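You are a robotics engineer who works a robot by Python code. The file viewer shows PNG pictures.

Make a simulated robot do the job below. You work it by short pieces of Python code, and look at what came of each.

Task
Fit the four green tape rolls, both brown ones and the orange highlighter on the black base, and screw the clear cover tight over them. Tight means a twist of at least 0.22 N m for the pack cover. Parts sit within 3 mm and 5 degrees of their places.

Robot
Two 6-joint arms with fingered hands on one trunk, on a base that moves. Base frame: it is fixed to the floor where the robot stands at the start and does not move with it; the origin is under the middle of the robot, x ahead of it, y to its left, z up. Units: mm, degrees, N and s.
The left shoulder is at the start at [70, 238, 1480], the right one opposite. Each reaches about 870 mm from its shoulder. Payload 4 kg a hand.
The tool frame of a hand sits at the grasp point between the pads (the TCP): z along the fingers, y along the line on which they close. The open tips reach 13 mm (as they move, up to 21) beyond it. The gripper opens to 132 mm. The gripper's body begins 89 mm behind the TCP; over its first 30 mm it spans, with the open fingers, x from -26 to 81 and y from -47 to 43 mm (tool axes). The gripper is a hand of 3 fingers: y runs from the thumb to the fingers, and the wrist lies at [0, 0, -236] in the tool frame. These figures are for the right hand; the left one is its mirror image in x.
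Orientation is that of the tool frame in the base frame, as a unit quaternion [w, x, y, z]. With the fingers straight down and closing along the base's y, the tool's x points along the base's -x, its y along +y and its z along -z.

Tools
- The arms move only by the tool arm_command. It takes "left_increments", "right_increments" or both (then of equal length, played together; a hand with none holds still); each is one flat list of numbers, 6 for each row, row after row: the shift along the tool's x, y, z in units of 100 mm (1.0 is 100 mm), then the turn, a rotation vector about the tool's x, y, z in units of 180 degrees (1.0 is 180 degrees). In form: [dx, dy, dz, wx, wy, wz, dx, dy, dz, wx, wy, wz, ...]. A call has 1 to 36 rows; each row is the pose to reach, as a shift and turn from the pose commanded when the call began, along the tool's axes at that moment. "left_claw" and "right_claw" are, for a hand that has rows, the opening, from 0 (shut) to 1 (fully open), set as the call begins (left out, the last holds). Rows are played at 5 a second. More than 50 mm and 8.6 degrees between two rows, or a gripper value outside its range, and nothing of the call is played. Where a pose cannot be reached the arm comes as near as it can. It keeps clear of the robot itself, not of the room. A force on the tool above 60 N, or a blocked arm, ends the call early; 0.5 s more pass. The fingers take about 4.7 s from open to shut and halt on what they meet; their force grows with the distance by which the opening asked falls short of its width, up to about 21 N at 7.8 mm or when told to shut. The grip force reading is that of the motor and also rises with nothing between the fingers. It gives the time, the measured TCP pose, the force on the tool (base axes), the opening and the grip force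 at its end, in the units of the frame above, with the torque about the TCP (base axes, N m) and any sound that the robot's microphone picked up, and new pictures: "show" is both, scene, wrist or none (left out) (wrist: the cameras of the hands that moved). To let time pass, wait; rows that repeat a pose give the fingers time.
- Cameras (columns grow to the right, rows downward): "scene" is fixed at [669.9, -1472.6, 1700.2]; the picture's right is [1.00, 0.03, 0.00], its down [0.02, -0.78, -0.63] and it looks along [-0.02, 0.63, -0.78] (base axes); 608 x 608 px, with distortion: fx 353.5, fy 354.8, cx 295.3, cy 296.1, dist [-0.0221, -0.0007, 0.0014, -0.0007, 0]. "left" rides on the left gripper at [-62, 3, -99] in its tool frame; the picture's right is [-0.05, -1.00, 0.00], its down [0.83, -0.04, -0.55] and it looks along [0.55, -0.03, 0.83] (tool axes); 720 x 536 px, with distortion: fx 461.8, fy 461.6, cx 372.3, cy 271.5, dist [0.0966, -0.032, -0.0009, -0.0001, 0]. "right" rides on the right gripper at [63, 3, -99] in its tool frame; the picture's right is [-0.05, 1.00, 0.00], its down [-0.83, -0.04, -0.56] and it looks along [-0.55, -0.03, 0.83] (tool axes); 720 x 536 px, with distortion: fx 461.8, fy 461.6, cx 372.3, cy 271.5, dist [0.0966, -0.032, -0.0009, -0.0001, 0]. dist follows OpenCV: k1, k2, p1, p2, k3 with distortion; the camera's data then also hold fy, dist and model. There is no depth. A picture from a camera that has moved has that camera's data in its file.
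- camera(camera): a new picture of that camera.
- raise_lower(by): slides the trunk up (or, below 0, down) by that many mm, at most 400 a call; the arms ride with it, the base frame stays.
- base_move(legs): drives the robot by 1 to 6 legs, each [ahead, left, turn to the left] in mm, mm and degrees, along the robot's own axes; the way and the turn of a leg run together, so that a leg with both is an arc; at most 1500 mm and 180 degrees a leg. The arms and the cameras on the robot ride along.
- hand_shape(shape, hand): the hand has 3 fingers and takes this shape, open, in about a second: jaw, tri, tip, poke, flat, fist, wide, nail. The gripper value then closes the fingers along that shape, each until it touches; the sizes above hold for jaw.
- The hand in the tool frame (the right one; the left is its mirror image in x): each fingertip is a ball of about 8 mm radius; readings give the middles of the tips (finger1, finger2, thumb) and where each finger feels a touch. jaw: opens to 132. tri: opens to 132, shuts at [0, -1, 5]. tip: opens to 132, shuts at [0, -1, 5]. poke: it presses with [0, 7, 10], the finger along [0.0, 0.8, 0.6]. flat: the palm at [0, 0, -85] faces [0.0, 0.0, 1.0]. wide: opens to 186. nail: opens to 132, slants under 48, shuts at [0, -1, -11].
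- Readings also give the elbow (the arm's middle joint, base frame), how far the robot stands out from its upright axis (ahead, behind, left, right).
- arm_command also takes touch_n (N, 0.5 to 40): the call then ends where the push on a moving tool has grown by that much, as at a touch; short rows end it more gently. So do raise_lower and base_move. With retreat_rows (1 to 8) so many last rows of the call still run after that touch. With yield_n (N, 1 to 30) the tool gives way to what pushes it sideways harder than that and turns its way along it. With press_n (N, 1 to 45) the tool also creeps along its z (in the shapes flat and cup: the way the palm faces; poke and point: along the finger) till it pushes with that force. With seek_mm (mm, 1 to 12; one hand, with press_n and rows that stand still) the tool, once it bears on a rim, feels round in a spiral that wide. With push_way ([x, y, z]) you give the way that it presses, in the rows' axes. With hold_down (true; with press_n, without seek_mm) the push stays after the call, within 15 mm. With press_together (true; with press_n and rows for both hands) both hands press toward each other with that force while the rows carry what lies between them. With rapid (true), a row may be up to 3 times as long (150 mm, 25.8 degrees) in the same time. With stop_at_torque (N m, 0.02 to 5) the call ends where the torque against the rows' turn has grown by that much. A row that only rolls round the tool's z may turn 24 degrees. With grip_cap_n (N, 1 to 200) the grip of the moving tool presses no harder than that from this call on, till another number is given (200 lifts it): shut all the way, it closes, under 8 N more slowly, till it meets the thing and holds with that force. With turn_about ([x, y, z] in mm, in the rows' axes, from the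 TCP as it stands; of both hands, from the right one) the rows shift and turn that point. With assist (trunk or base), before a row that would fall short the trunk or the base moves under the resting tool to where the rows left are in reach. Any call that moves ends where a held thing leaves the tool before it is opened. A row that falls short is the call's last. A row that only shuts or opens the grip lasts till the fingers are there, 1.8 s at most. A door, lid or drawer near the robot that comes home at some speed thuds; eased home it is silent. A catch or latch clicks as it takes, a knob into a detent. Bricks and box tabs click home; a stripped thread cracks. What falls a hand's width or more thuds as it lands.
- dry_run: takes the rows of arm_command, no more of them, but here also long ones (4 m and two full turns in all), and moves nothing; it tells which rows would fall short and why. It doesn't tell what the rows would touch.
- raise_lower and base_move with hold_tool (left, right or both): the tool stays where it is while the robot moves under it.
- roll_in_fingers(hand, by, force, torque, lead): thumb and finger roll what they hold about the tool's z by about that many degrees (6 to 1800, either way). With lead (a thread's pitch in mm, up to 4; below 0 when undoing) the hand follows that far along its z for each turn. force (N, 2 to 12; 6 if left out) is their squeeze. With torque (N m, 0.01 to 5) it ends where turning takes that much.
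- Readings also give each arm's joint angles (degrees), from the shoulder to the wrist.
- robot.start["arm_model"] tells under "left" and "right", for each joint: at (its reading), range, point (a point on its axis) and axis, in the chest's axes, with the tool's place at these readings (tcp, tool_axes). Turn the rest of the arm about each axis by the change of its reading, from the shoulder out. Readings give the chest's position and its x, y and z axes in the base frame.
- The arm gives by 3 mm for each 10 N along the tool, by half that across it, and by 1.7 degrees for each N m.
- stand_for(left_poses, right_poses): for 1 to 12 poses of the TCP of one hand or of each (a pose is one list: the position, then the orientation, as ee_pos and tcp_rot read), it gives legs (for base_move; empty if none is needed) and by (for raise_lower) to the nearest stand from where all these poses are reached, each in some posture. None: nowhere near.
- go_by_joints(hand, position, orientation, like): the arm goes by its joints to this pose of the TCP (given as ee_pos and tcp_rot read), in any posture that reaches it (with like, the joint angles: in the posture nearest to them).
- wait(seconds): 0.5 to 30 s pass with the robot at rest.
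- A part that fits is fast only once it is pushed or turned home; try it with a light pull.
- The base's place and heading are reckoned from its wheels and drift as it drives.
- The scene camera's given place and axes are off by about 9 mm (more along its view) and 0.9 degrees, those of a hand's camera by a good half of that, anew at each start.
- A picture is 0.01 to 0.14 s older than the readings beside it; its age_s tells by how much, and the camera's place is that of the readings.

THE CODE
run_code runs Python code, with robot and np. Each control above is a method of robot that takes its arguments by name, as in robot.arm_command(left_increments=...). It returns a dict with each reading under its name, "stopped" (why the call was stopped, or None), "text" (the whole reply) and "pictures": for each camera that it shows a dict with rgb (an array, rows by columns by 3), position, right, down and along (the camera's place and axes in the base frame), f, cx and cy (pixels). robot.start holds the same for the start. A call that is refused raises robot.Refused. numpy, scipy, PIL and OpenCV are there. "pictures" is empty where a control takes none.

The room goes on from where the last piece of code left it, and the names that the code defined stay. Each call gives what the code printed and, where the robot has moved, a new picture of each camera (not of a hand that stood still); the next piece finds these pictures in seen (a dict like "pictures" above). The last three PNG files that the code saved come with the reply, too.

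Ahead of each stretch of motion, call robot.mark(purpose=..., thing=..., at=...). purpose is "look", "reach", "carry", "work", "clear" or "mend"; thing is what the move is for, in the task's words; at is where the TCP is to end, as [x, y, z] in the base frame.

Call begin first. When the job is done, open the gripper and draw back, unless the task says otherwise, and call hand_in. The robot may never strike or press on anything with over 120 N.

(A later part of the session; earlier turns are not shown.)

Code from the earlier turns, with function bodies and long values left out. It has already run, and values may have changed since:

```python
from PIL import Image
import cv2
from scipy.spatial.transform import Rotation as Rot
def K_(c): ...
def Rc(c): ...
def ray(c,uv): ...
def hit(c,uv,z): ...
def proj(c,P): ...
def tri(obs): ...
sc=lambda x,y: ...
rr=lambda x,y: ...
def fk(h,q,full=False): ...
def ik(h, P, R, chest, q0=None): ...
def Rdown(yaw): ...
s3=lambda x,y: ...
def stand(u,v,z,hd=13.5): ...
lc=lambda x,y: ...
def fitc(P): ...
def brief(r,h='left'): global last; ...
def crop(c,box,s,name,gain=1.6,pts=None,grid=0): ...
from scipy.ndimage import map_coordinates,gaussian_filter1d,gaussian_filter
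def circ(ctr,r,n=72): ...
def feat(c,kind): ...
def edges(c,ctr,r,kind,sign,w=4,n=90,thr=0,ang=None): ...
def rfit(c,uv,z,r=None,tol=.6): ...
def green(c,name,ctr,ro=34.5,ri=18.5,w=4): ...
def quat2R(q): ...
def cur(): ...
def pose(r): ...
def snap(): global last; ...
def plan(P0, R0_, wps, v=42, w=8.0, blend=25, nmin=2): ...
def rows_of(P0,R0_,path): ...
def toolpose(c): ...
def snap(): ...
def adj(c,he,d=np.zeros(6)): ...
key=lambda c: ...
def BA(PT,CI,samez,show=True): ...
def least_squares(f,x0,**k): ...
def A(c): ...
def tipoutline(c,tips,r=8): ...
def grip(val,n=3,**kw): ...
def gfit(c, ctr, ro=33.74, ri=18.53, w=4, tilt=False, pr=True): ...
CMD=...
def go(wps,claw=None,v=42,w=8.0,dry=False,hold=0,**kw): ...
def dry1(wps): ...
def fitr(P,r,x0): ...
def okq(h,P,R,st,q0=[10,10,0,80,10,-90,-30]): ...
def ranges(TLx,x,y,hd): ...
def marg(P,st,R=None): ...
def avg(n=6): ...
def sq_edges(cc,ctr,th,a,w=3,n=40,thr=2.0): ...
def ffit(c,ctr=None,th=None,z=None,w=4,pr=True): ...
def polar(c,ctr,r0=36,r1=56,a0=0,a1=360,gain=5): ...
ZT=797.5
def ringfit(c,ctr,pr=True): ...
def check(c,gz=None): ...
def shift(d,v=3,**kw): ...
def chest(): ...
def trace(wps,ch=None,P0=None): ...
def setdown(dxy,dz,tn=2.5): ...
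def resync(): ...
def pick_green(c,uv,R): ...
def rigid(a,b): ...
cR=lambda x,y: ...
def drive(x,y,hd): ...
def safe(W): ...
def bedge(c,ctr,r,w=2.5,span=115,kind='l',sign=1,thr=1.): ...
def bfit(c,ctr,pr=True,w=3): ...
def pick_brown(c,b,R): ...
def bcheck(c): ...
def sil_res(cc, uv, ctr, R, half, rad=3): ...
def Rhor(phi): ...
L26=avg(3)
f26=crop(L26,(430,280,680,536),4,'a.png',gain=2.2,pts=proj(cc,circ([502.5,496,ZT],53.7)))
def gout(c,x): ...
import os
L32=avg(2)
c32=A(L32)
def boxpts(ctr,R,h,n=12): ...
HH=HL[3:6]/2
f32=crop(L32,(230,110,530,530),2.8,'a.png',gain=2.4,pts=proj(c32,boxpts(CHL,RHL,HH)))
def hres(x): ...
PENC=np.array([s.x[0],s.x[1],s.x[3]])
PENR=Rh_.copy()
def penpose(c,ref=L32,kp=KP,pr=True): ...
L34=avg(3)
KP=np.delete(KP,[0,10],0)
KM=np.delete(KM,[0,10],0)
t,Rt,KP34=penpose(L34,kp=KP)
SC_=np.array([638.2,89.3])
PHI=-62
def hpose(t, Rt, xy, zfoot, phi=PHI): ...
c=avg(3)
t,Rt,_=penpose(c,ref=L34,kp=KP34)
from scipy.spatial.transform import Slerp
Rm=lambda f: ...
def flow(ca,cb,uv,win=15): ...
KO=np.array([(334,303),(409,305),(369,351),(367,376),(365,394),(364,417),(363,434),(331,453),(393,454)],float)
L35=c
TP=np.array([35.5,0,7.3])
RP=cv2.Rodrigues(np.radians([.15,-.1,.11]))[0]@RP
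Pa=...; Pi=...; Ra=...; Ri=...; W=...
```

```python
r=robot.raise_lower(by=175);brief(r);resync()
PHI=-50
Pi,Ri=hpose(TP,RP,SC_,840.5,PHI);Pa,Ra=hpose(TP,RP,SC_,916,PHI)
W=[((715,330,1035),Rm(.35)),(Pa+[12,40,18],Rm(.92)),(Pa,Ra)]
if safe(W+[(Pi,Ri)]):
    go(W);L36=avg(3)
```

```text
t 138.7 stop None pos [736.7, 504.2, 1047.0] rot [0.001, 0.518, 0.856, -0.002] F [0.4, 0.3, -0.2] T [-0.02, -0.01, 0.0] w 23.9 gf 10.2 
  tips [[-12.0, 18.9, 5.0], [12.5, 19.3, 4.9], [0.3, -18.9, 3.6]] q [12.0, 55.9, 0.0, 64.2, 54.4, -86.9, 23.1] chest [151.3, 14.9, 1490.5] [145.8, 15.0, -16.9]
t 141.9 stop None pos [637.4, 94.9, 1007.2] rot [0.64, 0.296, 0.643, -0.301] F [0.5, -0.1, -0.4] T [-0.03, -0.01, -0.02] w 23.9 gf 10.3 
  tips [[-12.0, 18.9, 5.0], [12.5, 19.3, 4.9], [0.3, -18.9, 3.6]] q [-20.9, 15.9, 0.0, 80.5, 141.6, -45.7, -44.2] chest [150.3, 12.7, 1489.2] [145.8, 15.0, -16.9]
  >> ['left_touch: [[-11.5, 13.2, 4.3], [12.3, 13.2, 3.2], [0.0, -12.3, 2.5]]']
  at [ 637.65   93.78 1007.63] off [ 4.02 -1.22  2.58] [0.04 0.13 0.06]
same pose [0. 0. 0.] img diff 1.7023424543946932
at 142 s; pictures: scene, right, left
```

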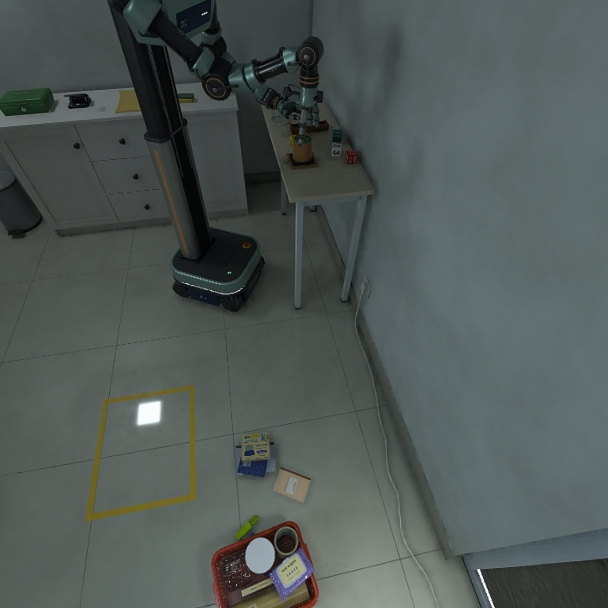

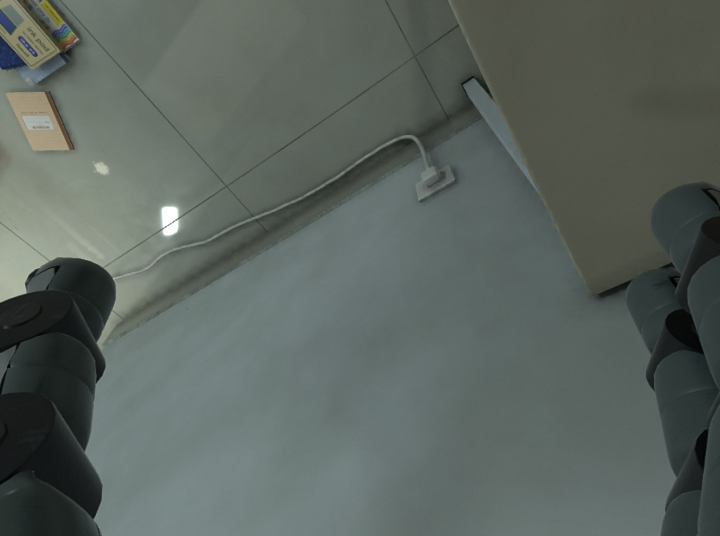

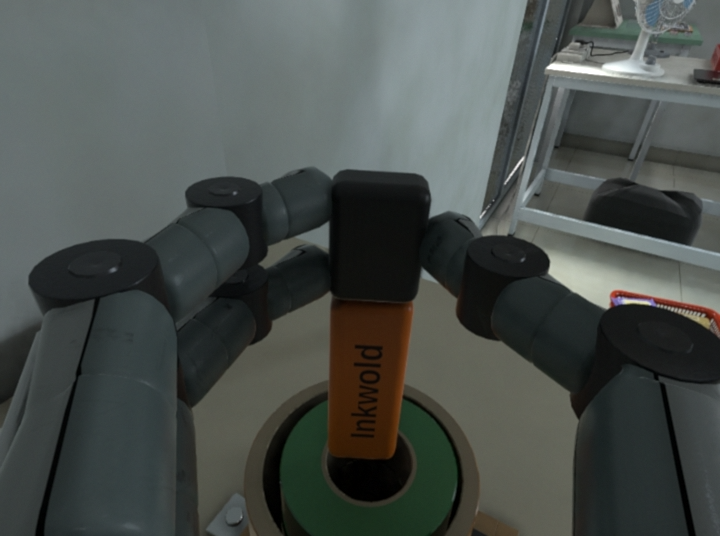

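```python
c=L36;cc=A(c)
# model points of the lettering, from the picture on the table
KT=np.array([f32(*a) for a in [(385,645),(380,715),(375,765),(372,830),(370,878)]])
KTM=np.array([PENR.T@(hit(c32,uv,PENC[2]+HH[2])-PENC) for uv in KT])
def tflow(ca,cb,uv,guess):
    def ft(c):
        a=c['rgb'].astype(float)[...,0];return np.clip(a/np.median(a[312:335,345:395])*200,0,255).astype(np.uint8)
    return cv2.calcOpticalFlowPyrLK(ft(ca),ft(cb),np.array(uv,np.float32).reshape(-1,1,2),np.array(guess,np.float32).reshape(-1,1,2),winSize=(25,17),maxLevel=0,flags=cv2.OPTFLOW_USE_INITIAL_FLOW)[0].reshape(-1,2)
def scan(c,p0,p1,kind,sign):
    F=gaussian_filter(feat(c,kind),.5);uv=np.linspace(p0,p1,101);st=np.linalg.norm(uv[1]-uv[0])
    g=sign*gaussian_filter1d(map_coordinates(F,[uv[:,1],uv[:,0]],order=1),.7/st,order=1,mode='nearest');return uv[g.argmax()]
def marks(c,dy=0):
    o=[scan(c,(x_,294+dy),(x_,308+dy),'o',1) for x_ in (350,395)]+[scan(c,(x_,448+dy),(x_,465+dy),'o',-1) for x_ in (345,380)]
    o+=[scan(c,(323,y+dy),(337,y+dy),'o',1) for y in (320,440)]+[scan(c,(404,320+dy),(417,320+dy),'o',-1),scan(c,(390,440+dy),(404,440+dy),'o',-1)]
    return np.array(o)
g34=tflow(L32,L34,KT,KT+[1,10])
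for k in (L34,L35,L36): print((tflow(L32,k,KT,g34+[0,1])-g34).ravel());print(marks(k).ravel())
print(marks(L32,-10).ravel())
g=gfit(c,[638.3,88.6,905.8],w=3);ft=c['P']+c['R']@(TP+RP[:,0]*HH[0]);print('foot-green',ft-g,c['R'].T@(ft-g))
crop(c,(290,150,460,536),3.2,'a.png',gain=2.2,pts=proj(cc,boxpts(c['P']+c['R']@TP,c['R']@RP,HH)))
crop(L35,(290,150,460,536),3.2,'b.png',gain=2.2,pts=proj(A(L35),boxpts(L35['P']+L35['R']@TP,L35['R']@RP,HH)))
Image.fromarray(np.hstack([np.array(Image.open(n)) for n in ('a.png','b.png')])).save('a.png');os.remove('b.png')
```

```text
[-0.  0.  0.  0.  0. -0.  0. -0.  0.  0.]
[350.   299.88 395.   302.4  345.   454.97 380.   456.33 330.14 320.   328.32 440.   411.93 320.   395.88 440.  ]
[-0.36 -0.2  -0.41 -0.19 -0.51 -0.2  -0.44 -0.25 -0.46 -0.29]
[350.   299.46 395.   302.54 345.   454.63 380.   456.16 330.42 320.   328.18 440.   411.54 320.   395.32 440.  ]
[-0.37  0.55 -0.43  0.8  -0.5   0.93 -0.5   1.28 -0.54  1.52]
[350.   299.32 395.   302.96 345.   456.84 380.   458.54 329.72 320.   327.2  440.   411.67 320.   396.16 440.  ]
[350.   289.32 395.   290.58 345.   445.48 380.   446.5  328.46 310.   327.9  430.   409.72 310.   394.62 430.  ]
green [639.48  85.92 909.28] tool [98.35 -3.09  7.39] n [73, 87] rms 0.15 | free [639.36  86.14 909.67] [ 0.87 -0.28] 0.12
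foot-green [2.54 2.24 9.28] [-9.3   3.33 -0.1 ]
at 142 s; pictures: a.png
```

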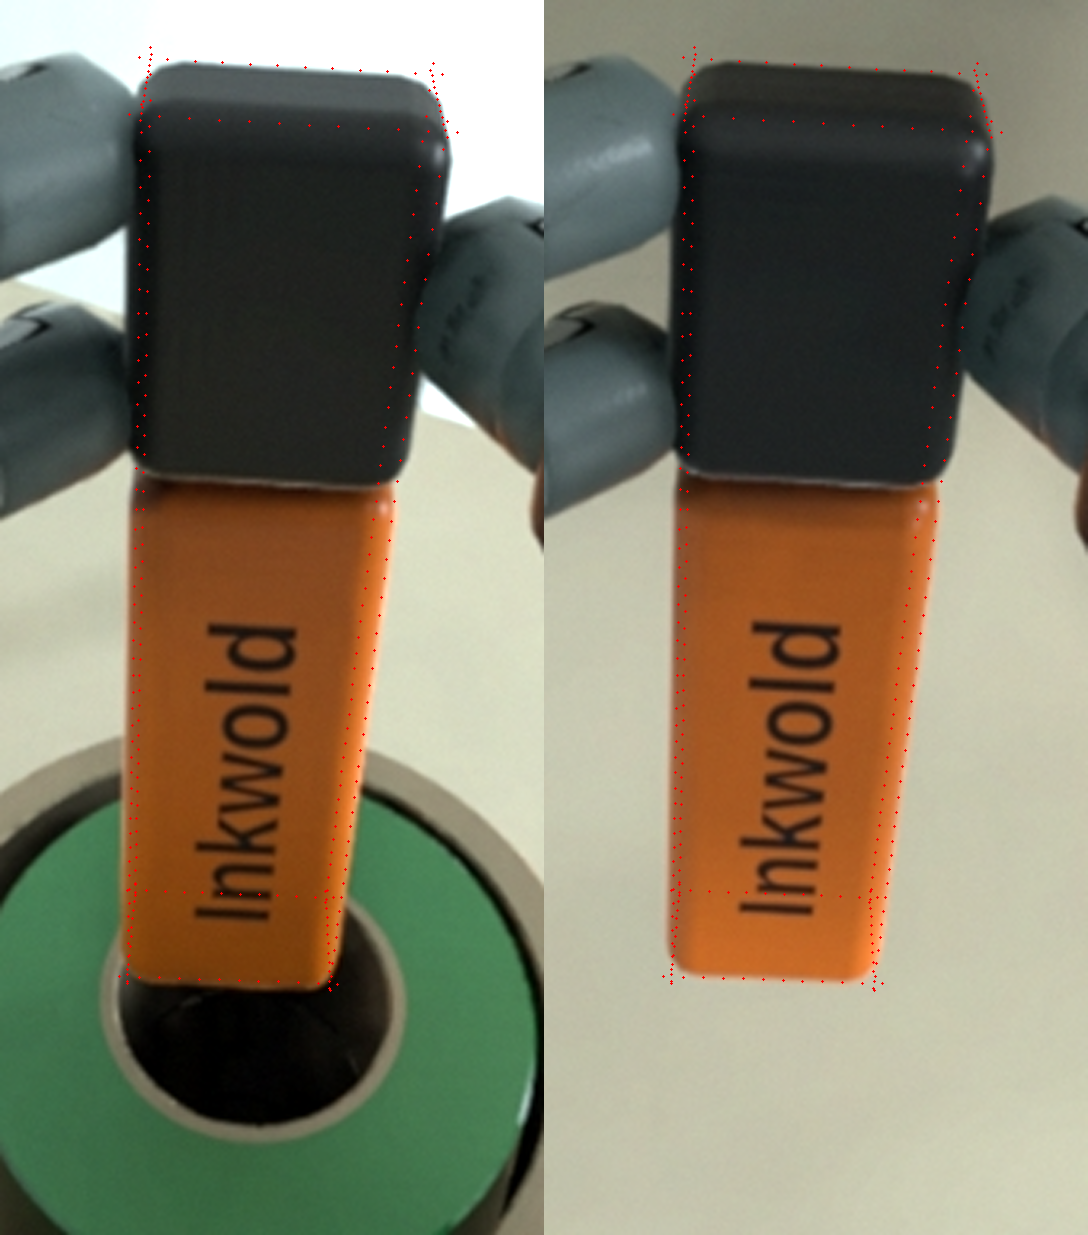

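```python
def hcheck(c):
    g=gfit(c,c['P']+c['R']@np.array([GX[0],GX[1],GX[2]]),w=3);gt_=c['R'].T@(g-c['P']);GX[:]=gt_
    print('text shift',(tflow(L32,c,KT,g34+[0,1])-g34)[[0,-1]].ravel(),'| wanted move y,z:',gt_[1]+.88-.4,gt_[2]-.5-6.6,'depth',89-gt_[0]);return gt_
GX=np.array([98.35-7,-.5,7.1])
shift(CMD[1]@np.array([7,-2.65,.3]),v=4)
c=avg(2);gt_=hcheck(c)
```

```text
t 143.1 stop None pos [634.3, 91.8, 1000.8] rot [0.642, 0.298, 0.64, -0.299] F [0.4, -0.9, 0.0] T [0.01, 0.01, 0.0] w 23.9 gf 10.5 
  tips [[-12.0, 18.9, 5.0], [12.5, 19.3, 4.9], [0.3, -18.9, 3.6]] q [-20.3, 15.0, 0.0, 78.4, 141.8, -47.1, -46.0] chest [150.1, 12.5, 1489.2] [145.8, 15.0, -16.9]
  >> ['left_touch: [[-11.0, 12.6, 5.3], [11.2, 12.9, 4.3], [0.1, -12.1, 4.0]]']
  at [ 631.7    92.19 1000.29] off [-4.07  0.36 -0.35] [ 0.03 -0.47 -0.11]
same pose [0. 0. 0.] img diff 3.369849537037037
green [637.43  86.4  909.8 ] tool [90.52  0.61  7.84] n [84, 86] rms 0.17 | free [637.3   86.63 910.18] [ 0.76 -0.15] 0.14
text shift [-0.38  0.56 -0.63  1.54] | wanted move y,z: 1.0878739261295531 0.7449415832495285 depth -1.519860734419666
at 143 s; pictures: scene, left
```

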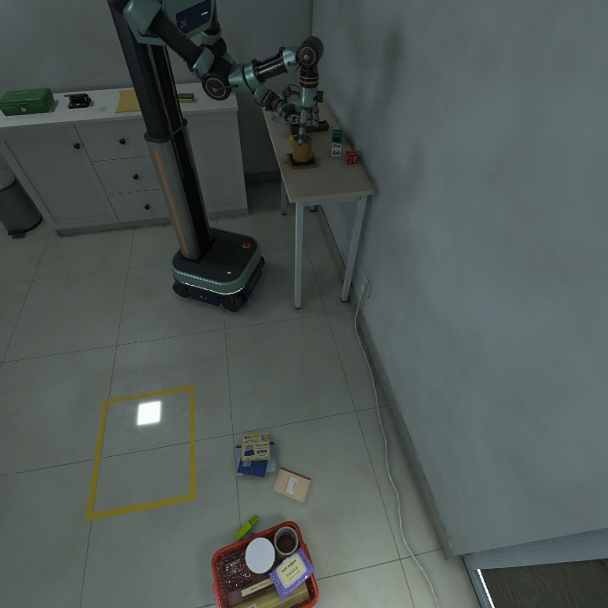

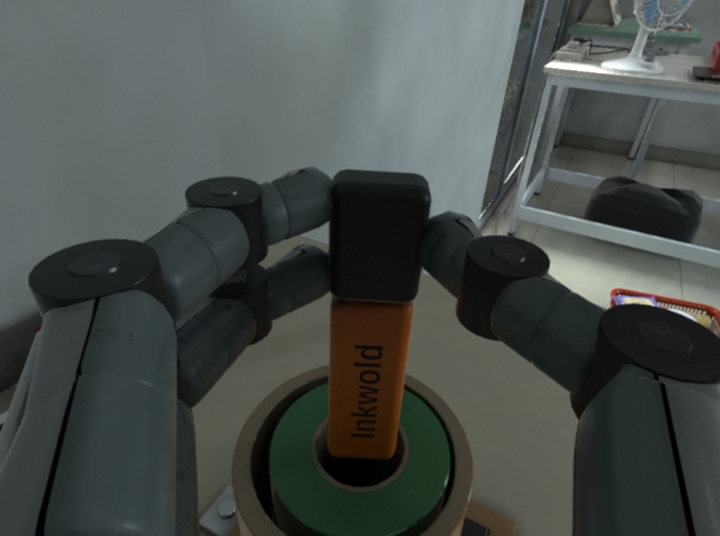

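```python
CMD[1]=Rot.from_matrix([c['R'],L36['R'],quat2R(last['left_tcp_rot']),Ra]).mean().as_matrix()
def feed(dz,dy,dzz):
    P0=CMD[0].copy();R=CMD[1].copy();d=R@np.array([0,dy,dzz])
    go([(P0+d+[0,0,-min(4,dz/2)],R),(P0+d+[0,0,-dz],R)],v=4.5,touch_n=2)
    GX[:]-=[dz,dy,dzz]
    c=avg(2);return c,hcheck(c)
c,gt_=feed(21,.5,.5)
```

```text
t 145.4 stop None pos [633.5, 91.6, 977.8] rot [0.642, 0.298, 0.64, -0.299] F [-0.3, 0.3, -0.6] T [0.01, -0.05, 0.0] w 23.9 gf 10.6 
  tips [[-12.0, 18.9, 5.0], [12.5, 19.3, 4.9], [0.3, -18.9, 3.6]] q [-17.6, 13.8, 0.0, 71.6, 142.4, -50.6, -48.9] chest [150.1, 12.5, 1489.2] [145.8, 15.0, -16.9]
  >> ['left_touch: [[-10.4, 13.4, 5.4], [12.4, 13.0, 4.7], [-0.1, -12.3, 3.1]]']
  at [633.27  92.73 978.45] off [ 0.86  0.6  -0.84] [ 0.11 -0.27  0.08]
same pose [0. 0. 0.] img diff 1.6294741569928137
green [639.3   87.21 909.19] tool [69.29  0.88  7.92] n [96, 86] rms 0.2 | free [639.24  87.33 909.34] [0.42 0.05] 0.19
text shift [-0.29  0.31 -4.14 10.39] | wanted move y,z: 1.3584918196691746 0.8242470898211591 depth 19.71118255038587
at 145 s; pictures: scene, left
```

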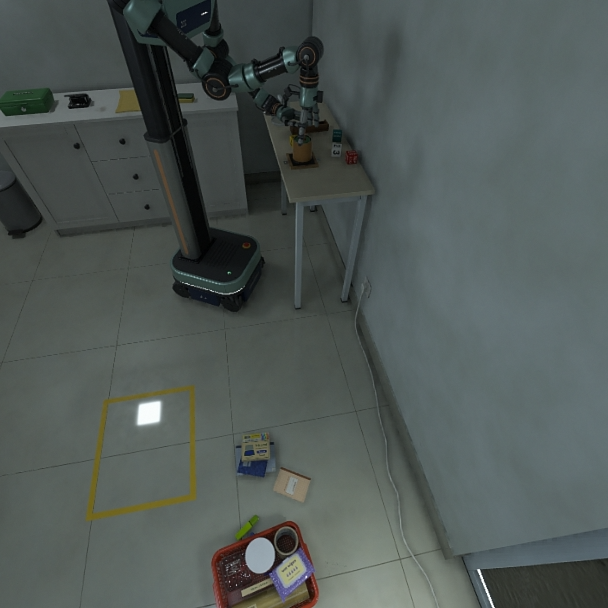

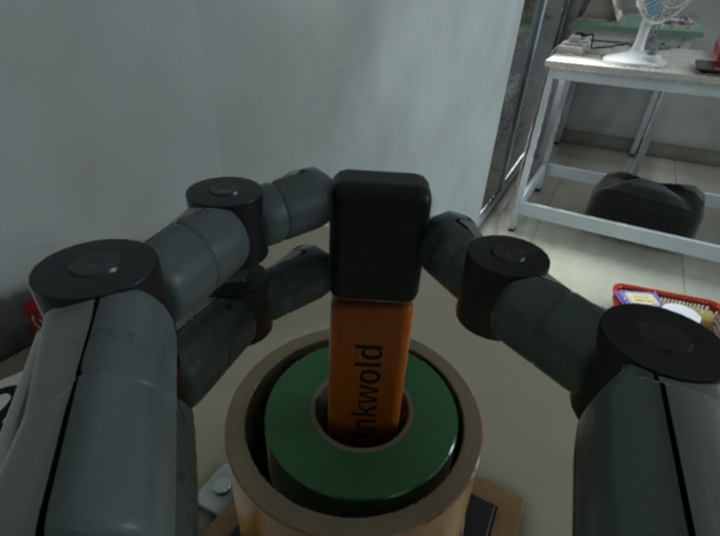

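```python
c,gt_=feed(23,1.1,.6)
```

```text
t 147.2 stop None pos [634.5, 93.8, 955.7] rot [0.643, 0.297, 0.64, -0.299] F [0.6, -0.8, -0.5] T [-0.02, 0.01, 0.02] w 23.9 gf 10.3 
  tips [[-12.0, 18.9, 5.0], [12.5, 19.3, 4.9], [0.3, -18.9, 3.6]] q [-13.9, 12.8, 0.0, 63.4, 143.2, -54.6, -52.2] chest [150.2, 12.4, 1489.2] [145.8, 15.0, -16.9]
  >> ['left_touch: [[-11.4, 12.9, 4.7], [12.0, 12.4, 5.1], [-0.2, -12.4, 3.3]]']
  at [633.19  92.16 954.29] off [-0.74 -0.42 -1.71] [-0.03 -0.08 -0.  ]
same pose [0. 0. 0.] img diff 4.72364652432283
green [637.31  85.66 907.35] tool [46.96 -1.03  7.49] n [88, 87] rms 0.21 | free [637.39  85.61 907.26] [0.19 0.32] 0.2
text shift [-0.44  0.31 -4.45  7.78] | wanted move y,z: -0.5519383758034595 0.39268324360598683 depth 42.03911508098586
at 147 s; pictures: scene, left
```

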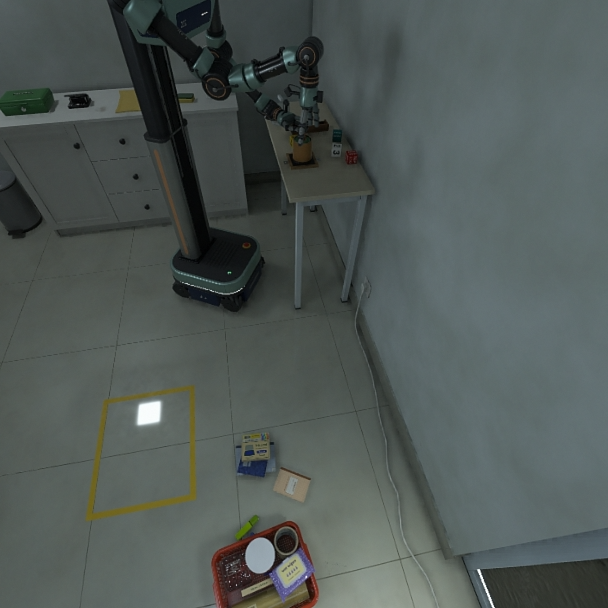

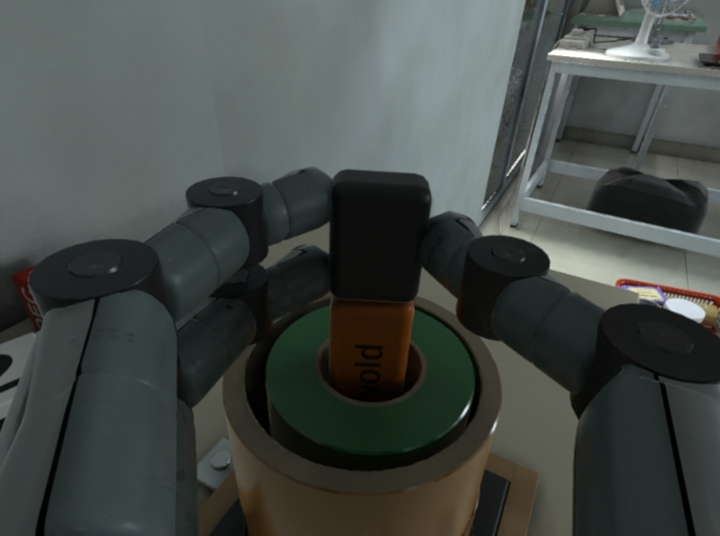

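```python
c,gt_=feed(21.5,-.3,.2)
L37=c
```

```text
t 148.9 stop None pos [635.4, 92.4, 935.4] rot [0.642, 0.298, 0.64, -0.299] F [-0.3, -0.2, -0.8] T [0.03, 0.02, 0.0] w 23.9 gf 10.0 
  tips [[-12.0, 18.9, 5.0], [12.5, 19.3, 4.9], [0.3, -18.9, 3.6]] q [-10.3, 11.8, 0.0, 55.0, 143.7, -58.5, -55.5] chest [150.3, 12.4, 1489.2] [145.8, 15.0, -16.9]
  >> ['left_touch: [[-10.4, 12.4, 5.4], [11.7, 12.8, 5.1], [-0.1, -11.5, 4.2]]']
  at [633.24  92.49 935.93] off [-0.34  0.4   2.03] [-0.04 -0.07 -0.05]
same pose [0. 0. 0.] img diff 1.233582089552239
green [637.88  86.67 909.56] tool [26.4  -0.18  7.35] n [25, 63] rms 0.3 | free [637.41  87.7  910.77] [-1.29 -1.07] 0.25
text shift [ 2.36  1.07  0.11 -2.92] | wanted move y,z: 0.30336767037180346 0.2520788889526093 depth 62.602100069796165
at 149 s; pictures: scene, left
```

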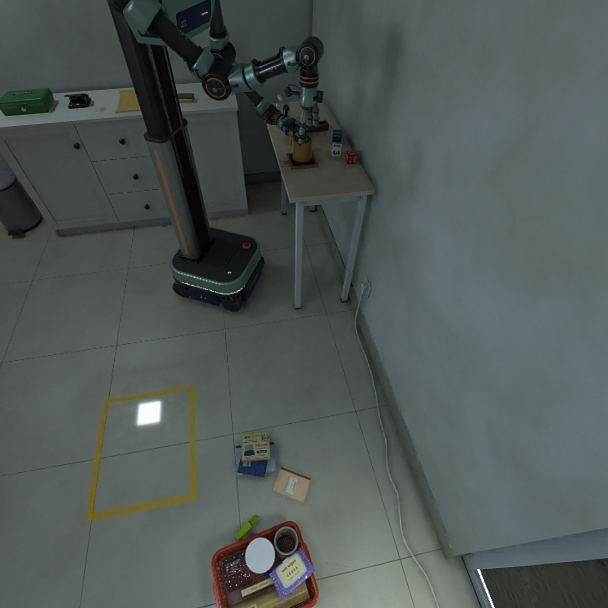

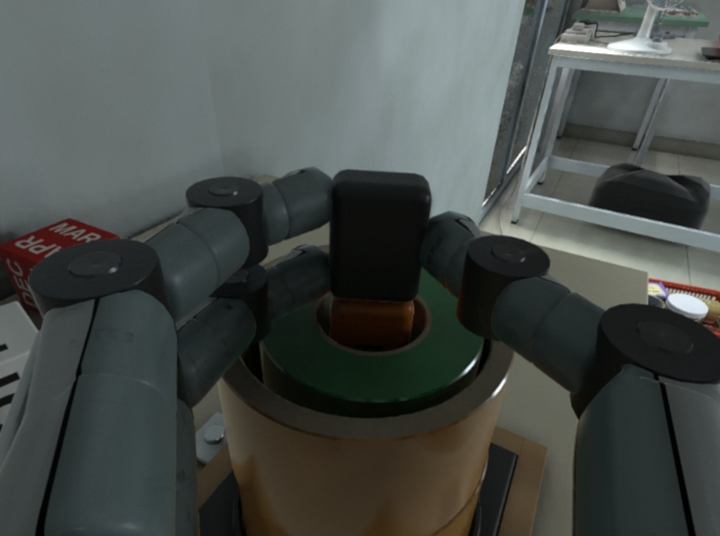

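```python
robot.mark(purpose='clear',thing='orange highlighter',at=[620,115,985])
r=grip(.3,n=1);print([l for l in r['text'].split('\n') if not l.startswith(('left_','right_'))])
L38=avg(3);c=L38;cc=A(c)
gt_=hcheck(c)
ctr=c['P']+c['R']@np.array([gt_[0]+95.3-HH[0],TP[1]+.3,6.9])
f38=crop(c,(200,230,540,470),4,'a.png',gain=2.4,pts=proj(cc,boxpts(ctr,c['R']@RP,HH)))
```

```text
t 150.1 stop None pos [635.2, 92.6, 935.4] rot [0.642, 0.298, 0.64, -0.299] F [-0.2, -0.6, 0.2] T [0.0, -0.02, -0.02] w 39.3 gf 0.1 
  tips [[-12.2, 28.1, 5.4], [11.7, 27.4, 4.4], [-0.8, -27.8, 4.7]] q [-10.3, 11.8, 0.0, 55.0, 143.7, -58.5, -55.4] chest [150.2, 12.4, 1489.2] [145.8, 15.0, -16.9]
[]
['clock: 150.1', "left joints allow a turn about the tool's z of: [110.0, -220.0]", 'trunk travel left (down, up): [-936.0, 4.0]', 'robot x, y, heading: [145.8, 15.0, -16.9]', 'stands out: [614.0, 264.0, 409.0, 304.0]', 'chest position: [150.2, 12.4, 1489.2]', 'chest axes: [[0.958, -0.2867, -0.0021], [0.2867, 0.958, -0.0007], [0.0022, 0.0, 1.0]]']
same pose [0. 0. 0.] img diff 10.470229581260364
green [637.88  86.57 909.89] tool [26.01 -0.19  7.62] n [73, 77] rms 0.2 | free [637.87  86.63 909.92] [0.16 0.08] 0.19
text shift [ 1.88 -9.94  0.11 -2.92] | wanted move y,z: 0.2853979268409277 0.5216918640448442 depth 62.98578010311422
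at 150 s; pictures: scene, left, a.png
```

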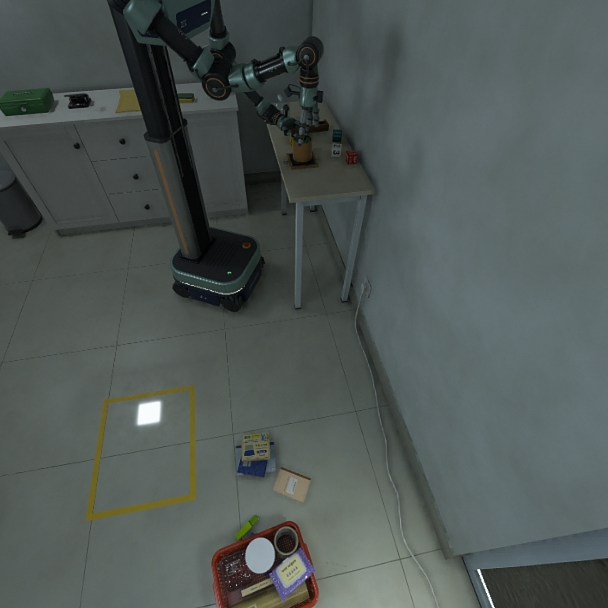

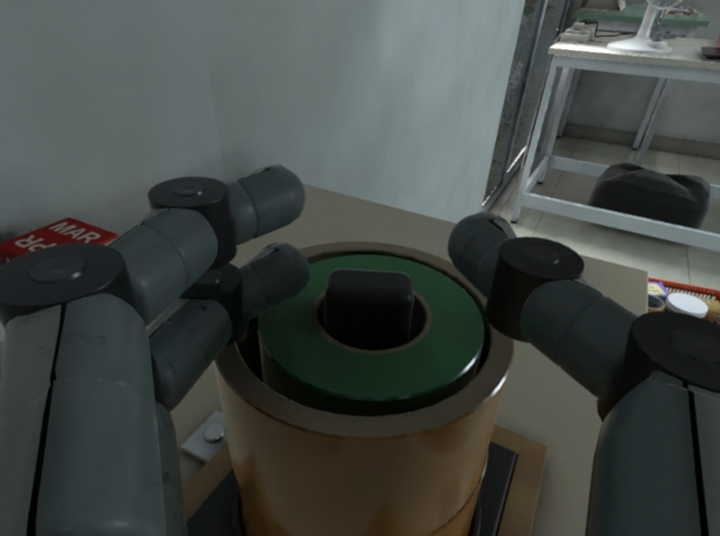

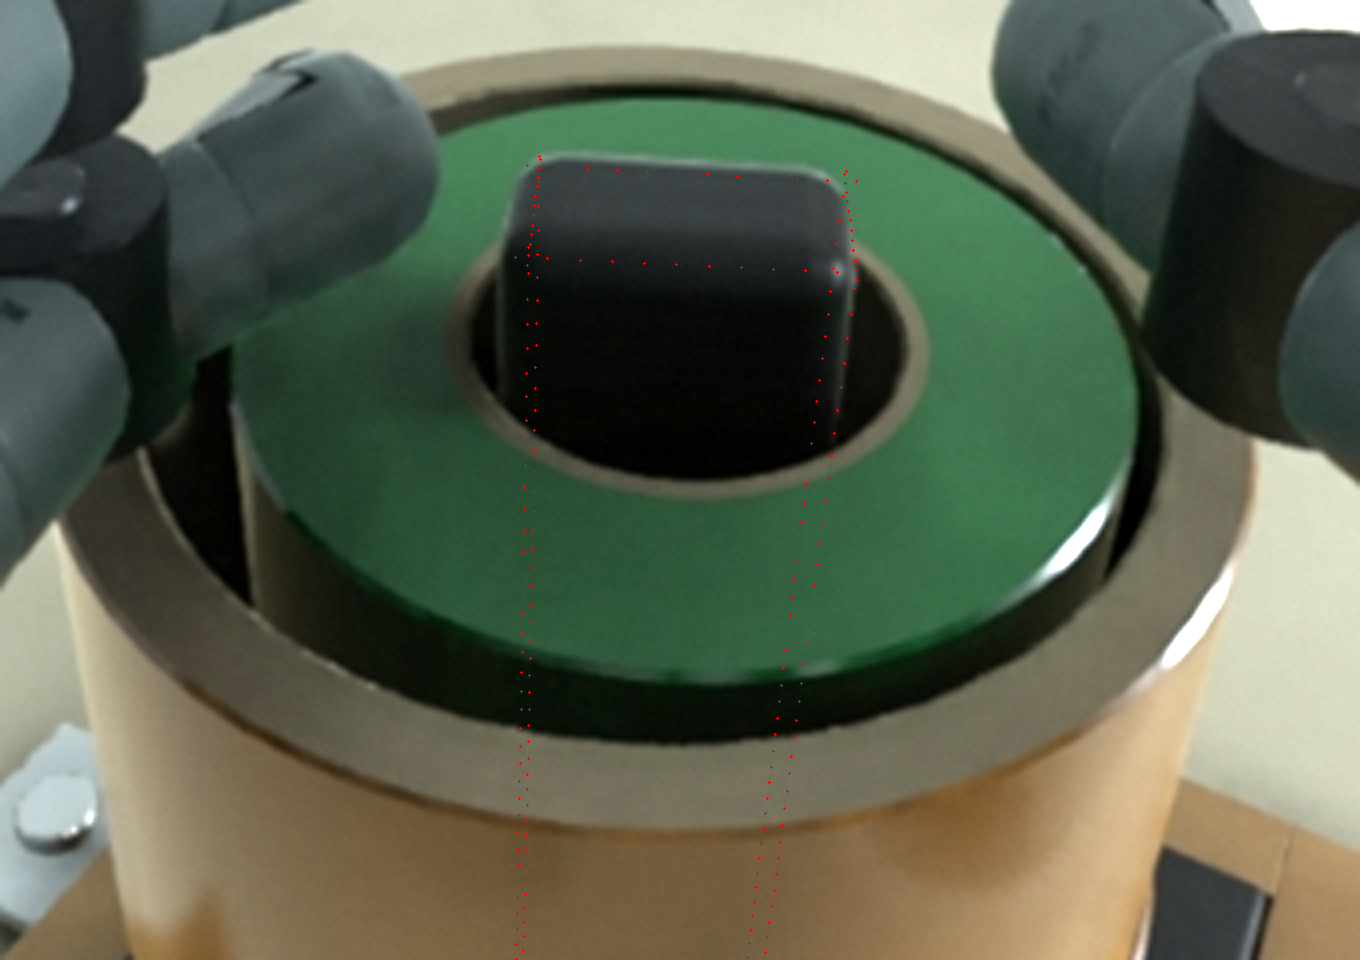

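```python
go([(CMD[0]+[0,0,30],CMD[1].copy()),(CMD[0]+[-5,20,62],CMD[1].copy())],v=28)
robot.mark(purpose='reach',thing='clear cover',at=[508,497,898])
r=robot.hand_shape(shape='jaw',hand='left');brief(r)
c26=A(L26)
print(fitc(hit(c26,[f26(*a) for a in [(92,330),(115,245),(190,160),(300,103),(450,81),(580,112),(660,170)]],ZT)))
print(tri([(c26,f26(535,857)),(c26,f26(535,857.1))])[0]*0,hit(c26,[f26(535,857),f26(462,902)],912),hit(c26,[f26(576,986)],927.5))
YC=Rdown(-62)
W=[((620,260,985),Slerp([0,1],Rot.from_matrix([CMD[1],YC]))(.7).as_matrix()),((562,398,962),YC),((514,488,940),YC)]
trace(W+[((508,497,898),YC)]);_=go(W+[((508,497,898),YC)],dry=True)
```

```text
t 151.6 stop None pos [629.2, 114.6, 996.2] rot [0.642, 0.298, 0.64, -0.299] F [-0.6, 0.2, 0.3] T [0.01, -0.02, 0.0] w 39.5 gf 0.0 
  tips [[-12.2, 28.1, 5.4], [12.5, 28.1, 4.8], [-0.8, -27.8, 4.7]] q [-21.1, 17.5, 0.0, 76.8, 145.2, -49.1, -47.4] chest [150.1, 12.5, 1489.2] [145.8, 15.0, -16.9]
  at [628.13 114.51 995.96] off [-0.33  2.28 -0.65] [0.05 0.02 0.01]
t 152.5 stop None pos [629.2, 114.2, 996.0] rot [0.642, 0.297, 0.64, -0.298] F [0.1, 0.8, 0.1] T [0.0, -0.03, -0.04] w 131.7 gf 0.1 
  tips [[-11.9, 73.0, 6.5], [11.8, 72.5, 6.1], [0.0, -74.7, 4.9]] q [-21.0, 17.4, 0.0, 76.7, 145.2, -49.2, -47.5] chest [150.0, 12.7, 1489.2] [145.8, 15.0, -16.9]
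(array([510.35, 498.9 ]), np.float64(53.1), np.float64(0.19))
[0. 0. 0.] [[514.32 475.4  912.  ]
 [525.98 479.99 912.  ]] [515.08 475.28 927.5 ]
[628. 117. 996.] [-22.  19.   0.  78. 144. -47. -45.] 0.0
[627. 130. 995.] [-24.  22.   0.  83. 139. -42. -39.] 0.0
[626. 147. 994.] [-27.  27.   0.  90. 132. -35. -29.] 0.0
[625. 165. 992.] [-30.  32.   0.  95. 120. -30. -15.] 0.0
[624. 182. 991.] [-31.  37.   0.  99. 106. -27.   3.] 0.0
[623. 200. 990.] [-32.  43.   0. 103.  90. -28.  21.] 0.0
[622. 217. 988.] [-32.  47.   0. 105.  78. -31.  37.] 0.0
[621. 235. 987.] [-31.  51.   0. 107.  69. -37.  47.] 0.0
[619. 254. 985.] [-30.  53.   0. 108.  63. -45.  54.] 0.0
[610. 282. 981.] [-30.  56.   0. 108.  61. -50.  57.] 0.0
[596. 317. 976.] [-32.  60.   0. 107.  61. -53.  58.] 0.0
[581. 353. 969.] [-33.  63.   0. 106.  60. -57.  59.] 0.0
[565. 389. 963.] [-36.  66.   0. 104.  60. -58.  58.] 0.0
[548. 424. 956.] [-42.  71.   0. 101.  63. -53.  58.] 0.0
[530. 458. 947.] [-52.  79.   0.  98.  69. -41.  57.] 0.0
[516. 484. 928.] [-51.  74.   0.  93.  70. -40.  49.] 0.0
[509. 495. 908.] [-45.  66.   0.  88.  68. -44.  43.] 0.0
[508. 497. 898.] [-43.  63.   0.  86.  66. -46.  40.] 0.0
18 rows: every row is in reach
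left fingertips at the last pose, as now bent (base frame): [[579.0, 520.0, 892.0], [567.0, 541.0, 892.0], [443.0, 461.0, 894.0]]
at 152 s; pictures: scene, left
```

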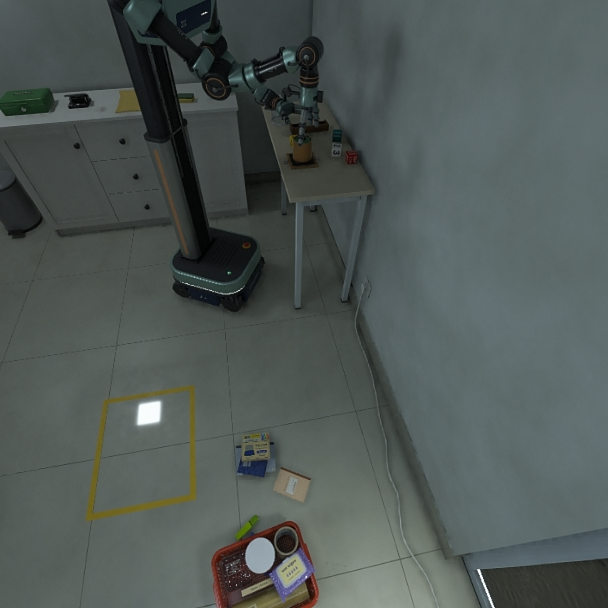

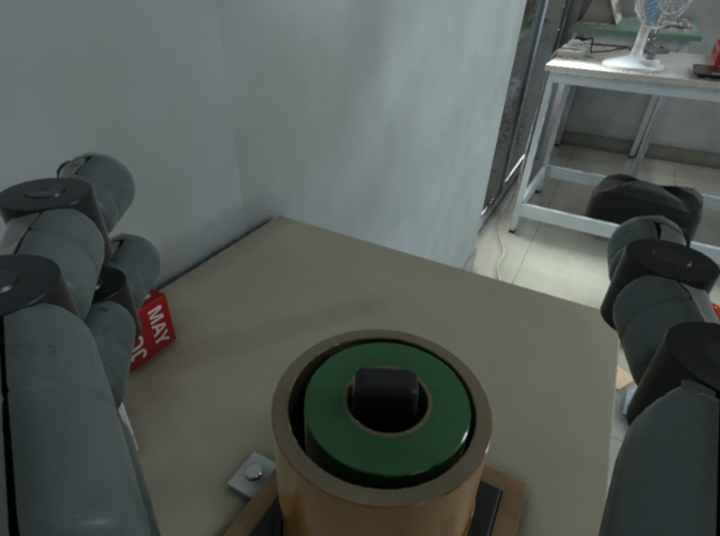

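```python
L39=avg(2)
W=[((622,260,985),Slerp([0,1],Rot.from_matrix([CMD[1],YC]))(.7).as_matrix()),((566,394,956),YC),((520,481,932),YC)]
if safe(W): go(W,claw=.95)
L40=avg(3)
```

```text
same pose [0. 0. 0.] img diff 2.267774841072416
t 156.6 stop None pos [520.0, 481.2, 930.1] rot [0.003, 0.513, 0.858, 0.0] F [-0.2, -0.3, -0.1] T [-0.01, 0.02, -0.01] w 125.2 gf 0.1 
  tips [[-12.3, 70.4, 5.1], [11.8, 71.3, 4.6], [0.1, -71.9, 4.3]] q [-52.4, 76.3, 0.0, 94.4, 70.9, -38.5, 51.8] chest [150.8, 14.7, 1490.0] [145.8, 15.0, -16.9]
  at [519.7  481.58 929.07] off [-0.3   0.58 -2.93] [-0.27 -0.14  0.28]
same pose [0. 0. 0.] img diff 5.698706985903814
at 157 s; pictures: scene, left
```

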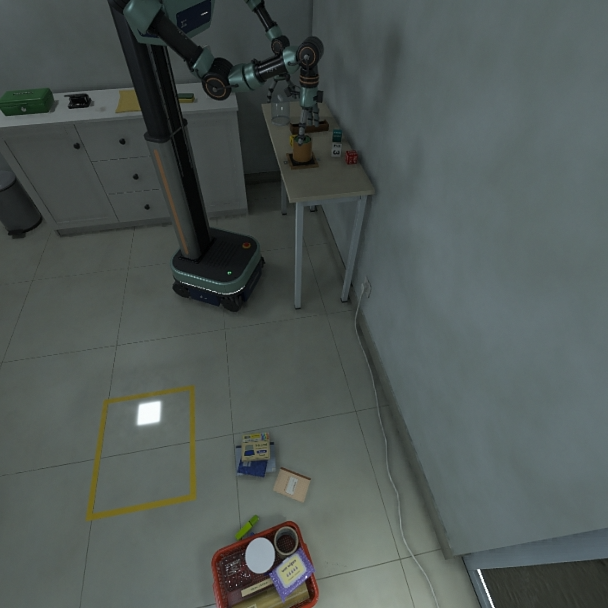

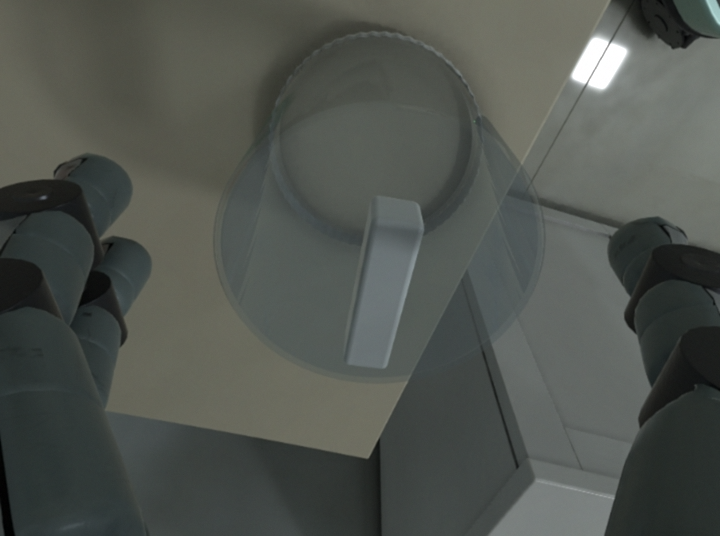

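```python
f40=crop(L40,(190,10,570,400),3.2,'a.png',gain=2.2)
```

```text
at 157 s; pictures: a.png
```

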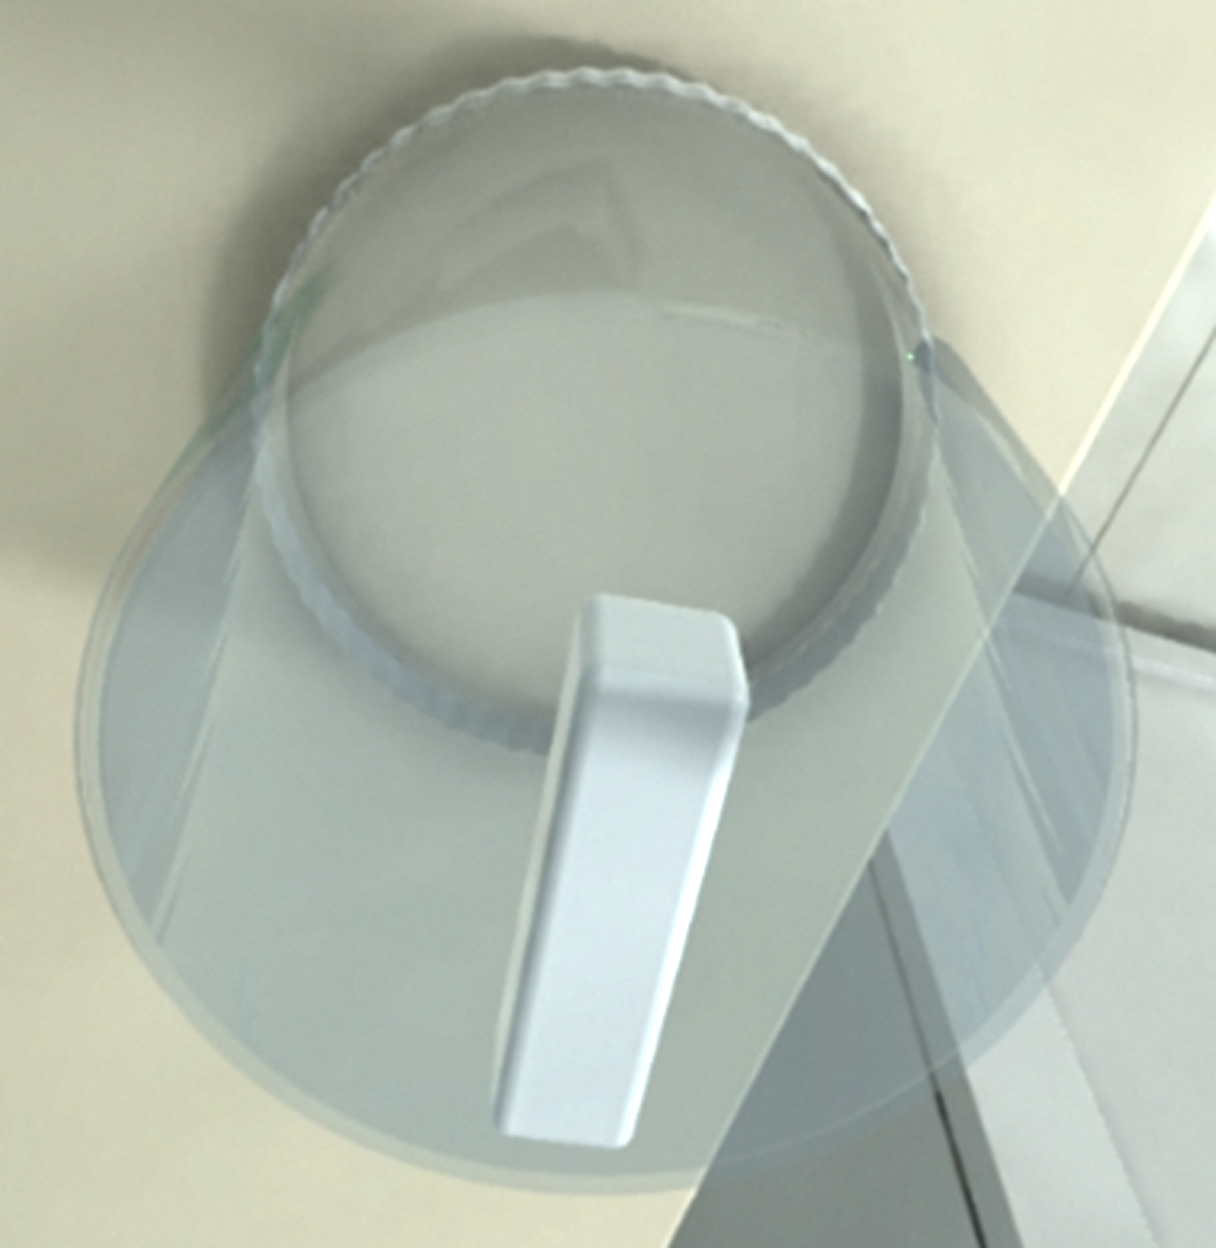

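```python
c40=A(L40)
top=[f40(*a) for a in [(100,595),(74,740),(100,880),(180,1020),(300,1120),(450,1180),(600,1196),(690,1190),(1120,860),(1138,730),(1120,610)]]
topin=[f40(*a) for a in [(97,740),(120,875),(200,1010),(320,1108),(450,1160),(600,1176),(690,1170),(1115,730)]]
foot=[f40(*a) for a in [(272,300),(320,205),(400,128),(500,80),(600,66),(700,82),(800,137),(880,222),(920,305)]]
footin=[f40(*a) for a in [(288,410),(305,520),(360,620),(450,690),(540,718),(800,640),(870,540),(902,410)]]
for z in (ZT-2,ZT,ZT+2): print(z,fitc(hit(c40,foot,z)),fitc(hit(c40,footin,z)))
for z in (906,909,912,915): print(z,fitc(hit(c40,top,z)),fitc(hit(c40,topin,z-2)),hit(c40,f40(590,290),z))
print(hit(c40,[f40(590,690),f40(742,706),f40(628,1146),f40(503,1134)],926))
```

```text
795.5 (array([509.  , 497.67]), np.float64(54.6), np.float64(0.1)) (array([508.86, 498.31]), np.float64(49.4), np.float64(0.32))
797.5 (array([509.38, 497.09]), np.float64(54.1), np.float64(0.1)) (array([509.24, 497.73]), np.float64(49.0), np.float64(0.32))
799.5 (array([509.75, 496.52]), np.float64(53.7), np.float64(0.1)) (array([509.61, 497.14]), np.float64(48.6), np.float64(0.31))
906 (array([507.94, 498.73]), np.float64(52.9), np.float64(0.23)) (array([507.72, 499.19]), np.float64(51.2), np.float64(0.21)) [536.94 454.43 906.  ]
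909 (array([509.01, 497.08]), np.float64(51.6), np.float64(0.22)) (array([508.79, 497.55]), np.float64(50.0), np.float64(0.2)) [537.32 453.83 909.  ]
912 (array([510.09, 495.42]), np.float64(50.4), np.float64(0.22)) (array([509.85, 495.91]), np.float64(48.8), np.float64(0.2)) [537.71 453.23 912.  ]
915 (array([511.17, 493.77]), np.float64(49.1), np.float64(0.21)) (array([510.92, 494.27]), np.float64(47.6), np.float64(0.19)) [538.1  452.62 915.  ]
[[523.45 476.56 926.  ]
 [512.14 471.39 926.  ]
 [493.45 518.18 926.  ]
 [504.89 523.22 926.  ]]
at 157 s; pictures: none, as the robot has not moved
```

```python
CT=np.array([509.3,496.9,909.5])
d=CT-(L40['P']+YC@[-.2,-1.2,-10]);print(d)
P0=CMD[0].copy()
go([(P0+np.r_[d[:2],d[2]*.5],YC),(P0+d,YC)],v=18)
L41=avg(2)
def ctop(c,ctr,w=2.5,pr=True):
    cc=A(c);ctr=np.array(ctr,float);yw=np.degrees(np.arctan2(c['R'][1,0],c['R'][0,0]))
    e=np.vstack([edges(cc,ctr,51.3,k,s_,w=w,thr=.8,ang=yw+np.arange(-125,126,2.)).reshape(-1,2) for k,s_ in (('o',1),)])
    (xy,r_,sd),e=rfit(cc,e,ctr[2],51.3,.25)
    if pr: print('cover top',xy,r_,sd,len(e),'tool',c['R'].T@(np.r_[xy,ctr[2]]-c['P']))
    return np.r_[xy,ctr[2]],e
k,e=ctop(L41,CT);crop(L41,(0,0,720,536),2,'a.png',gain=2,pts=e)
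```

```text
[ -9.44  16.06 -29.57]
t 157.9 stop None pos [511.5, 495.1, 901.5] rot [0.001, 0.515, 0.857, 0.0] F [-0.2, 0.1, -0.5] T [0.0, 0.01, 0.02] w 125.2 gf 0.0 
  tips [[-12.3, 70.4, 5.1], [11.8, 71.3, 4.6], [0.1, -71.9, 4.3]] q [-44.4, 64.8, 0.0, 87.9, 66.7, -44.6, 41.9] chest [150.6, 14.7, 1490.0] [145.8, 15.0, -16.9]
  at [510.72 495.49 900.87] off [ 0.27 -1.78 -0.53] [-0.09  0.09 -0.06]
same pose [0. 0. 0.] img diff 2.3329999309010505
cover top [508.91 497.39] 50.7 0.11 85 tool [ 2.53 -0.73 -8.63]
at 158 s; pictures: scene, left, a.png
```

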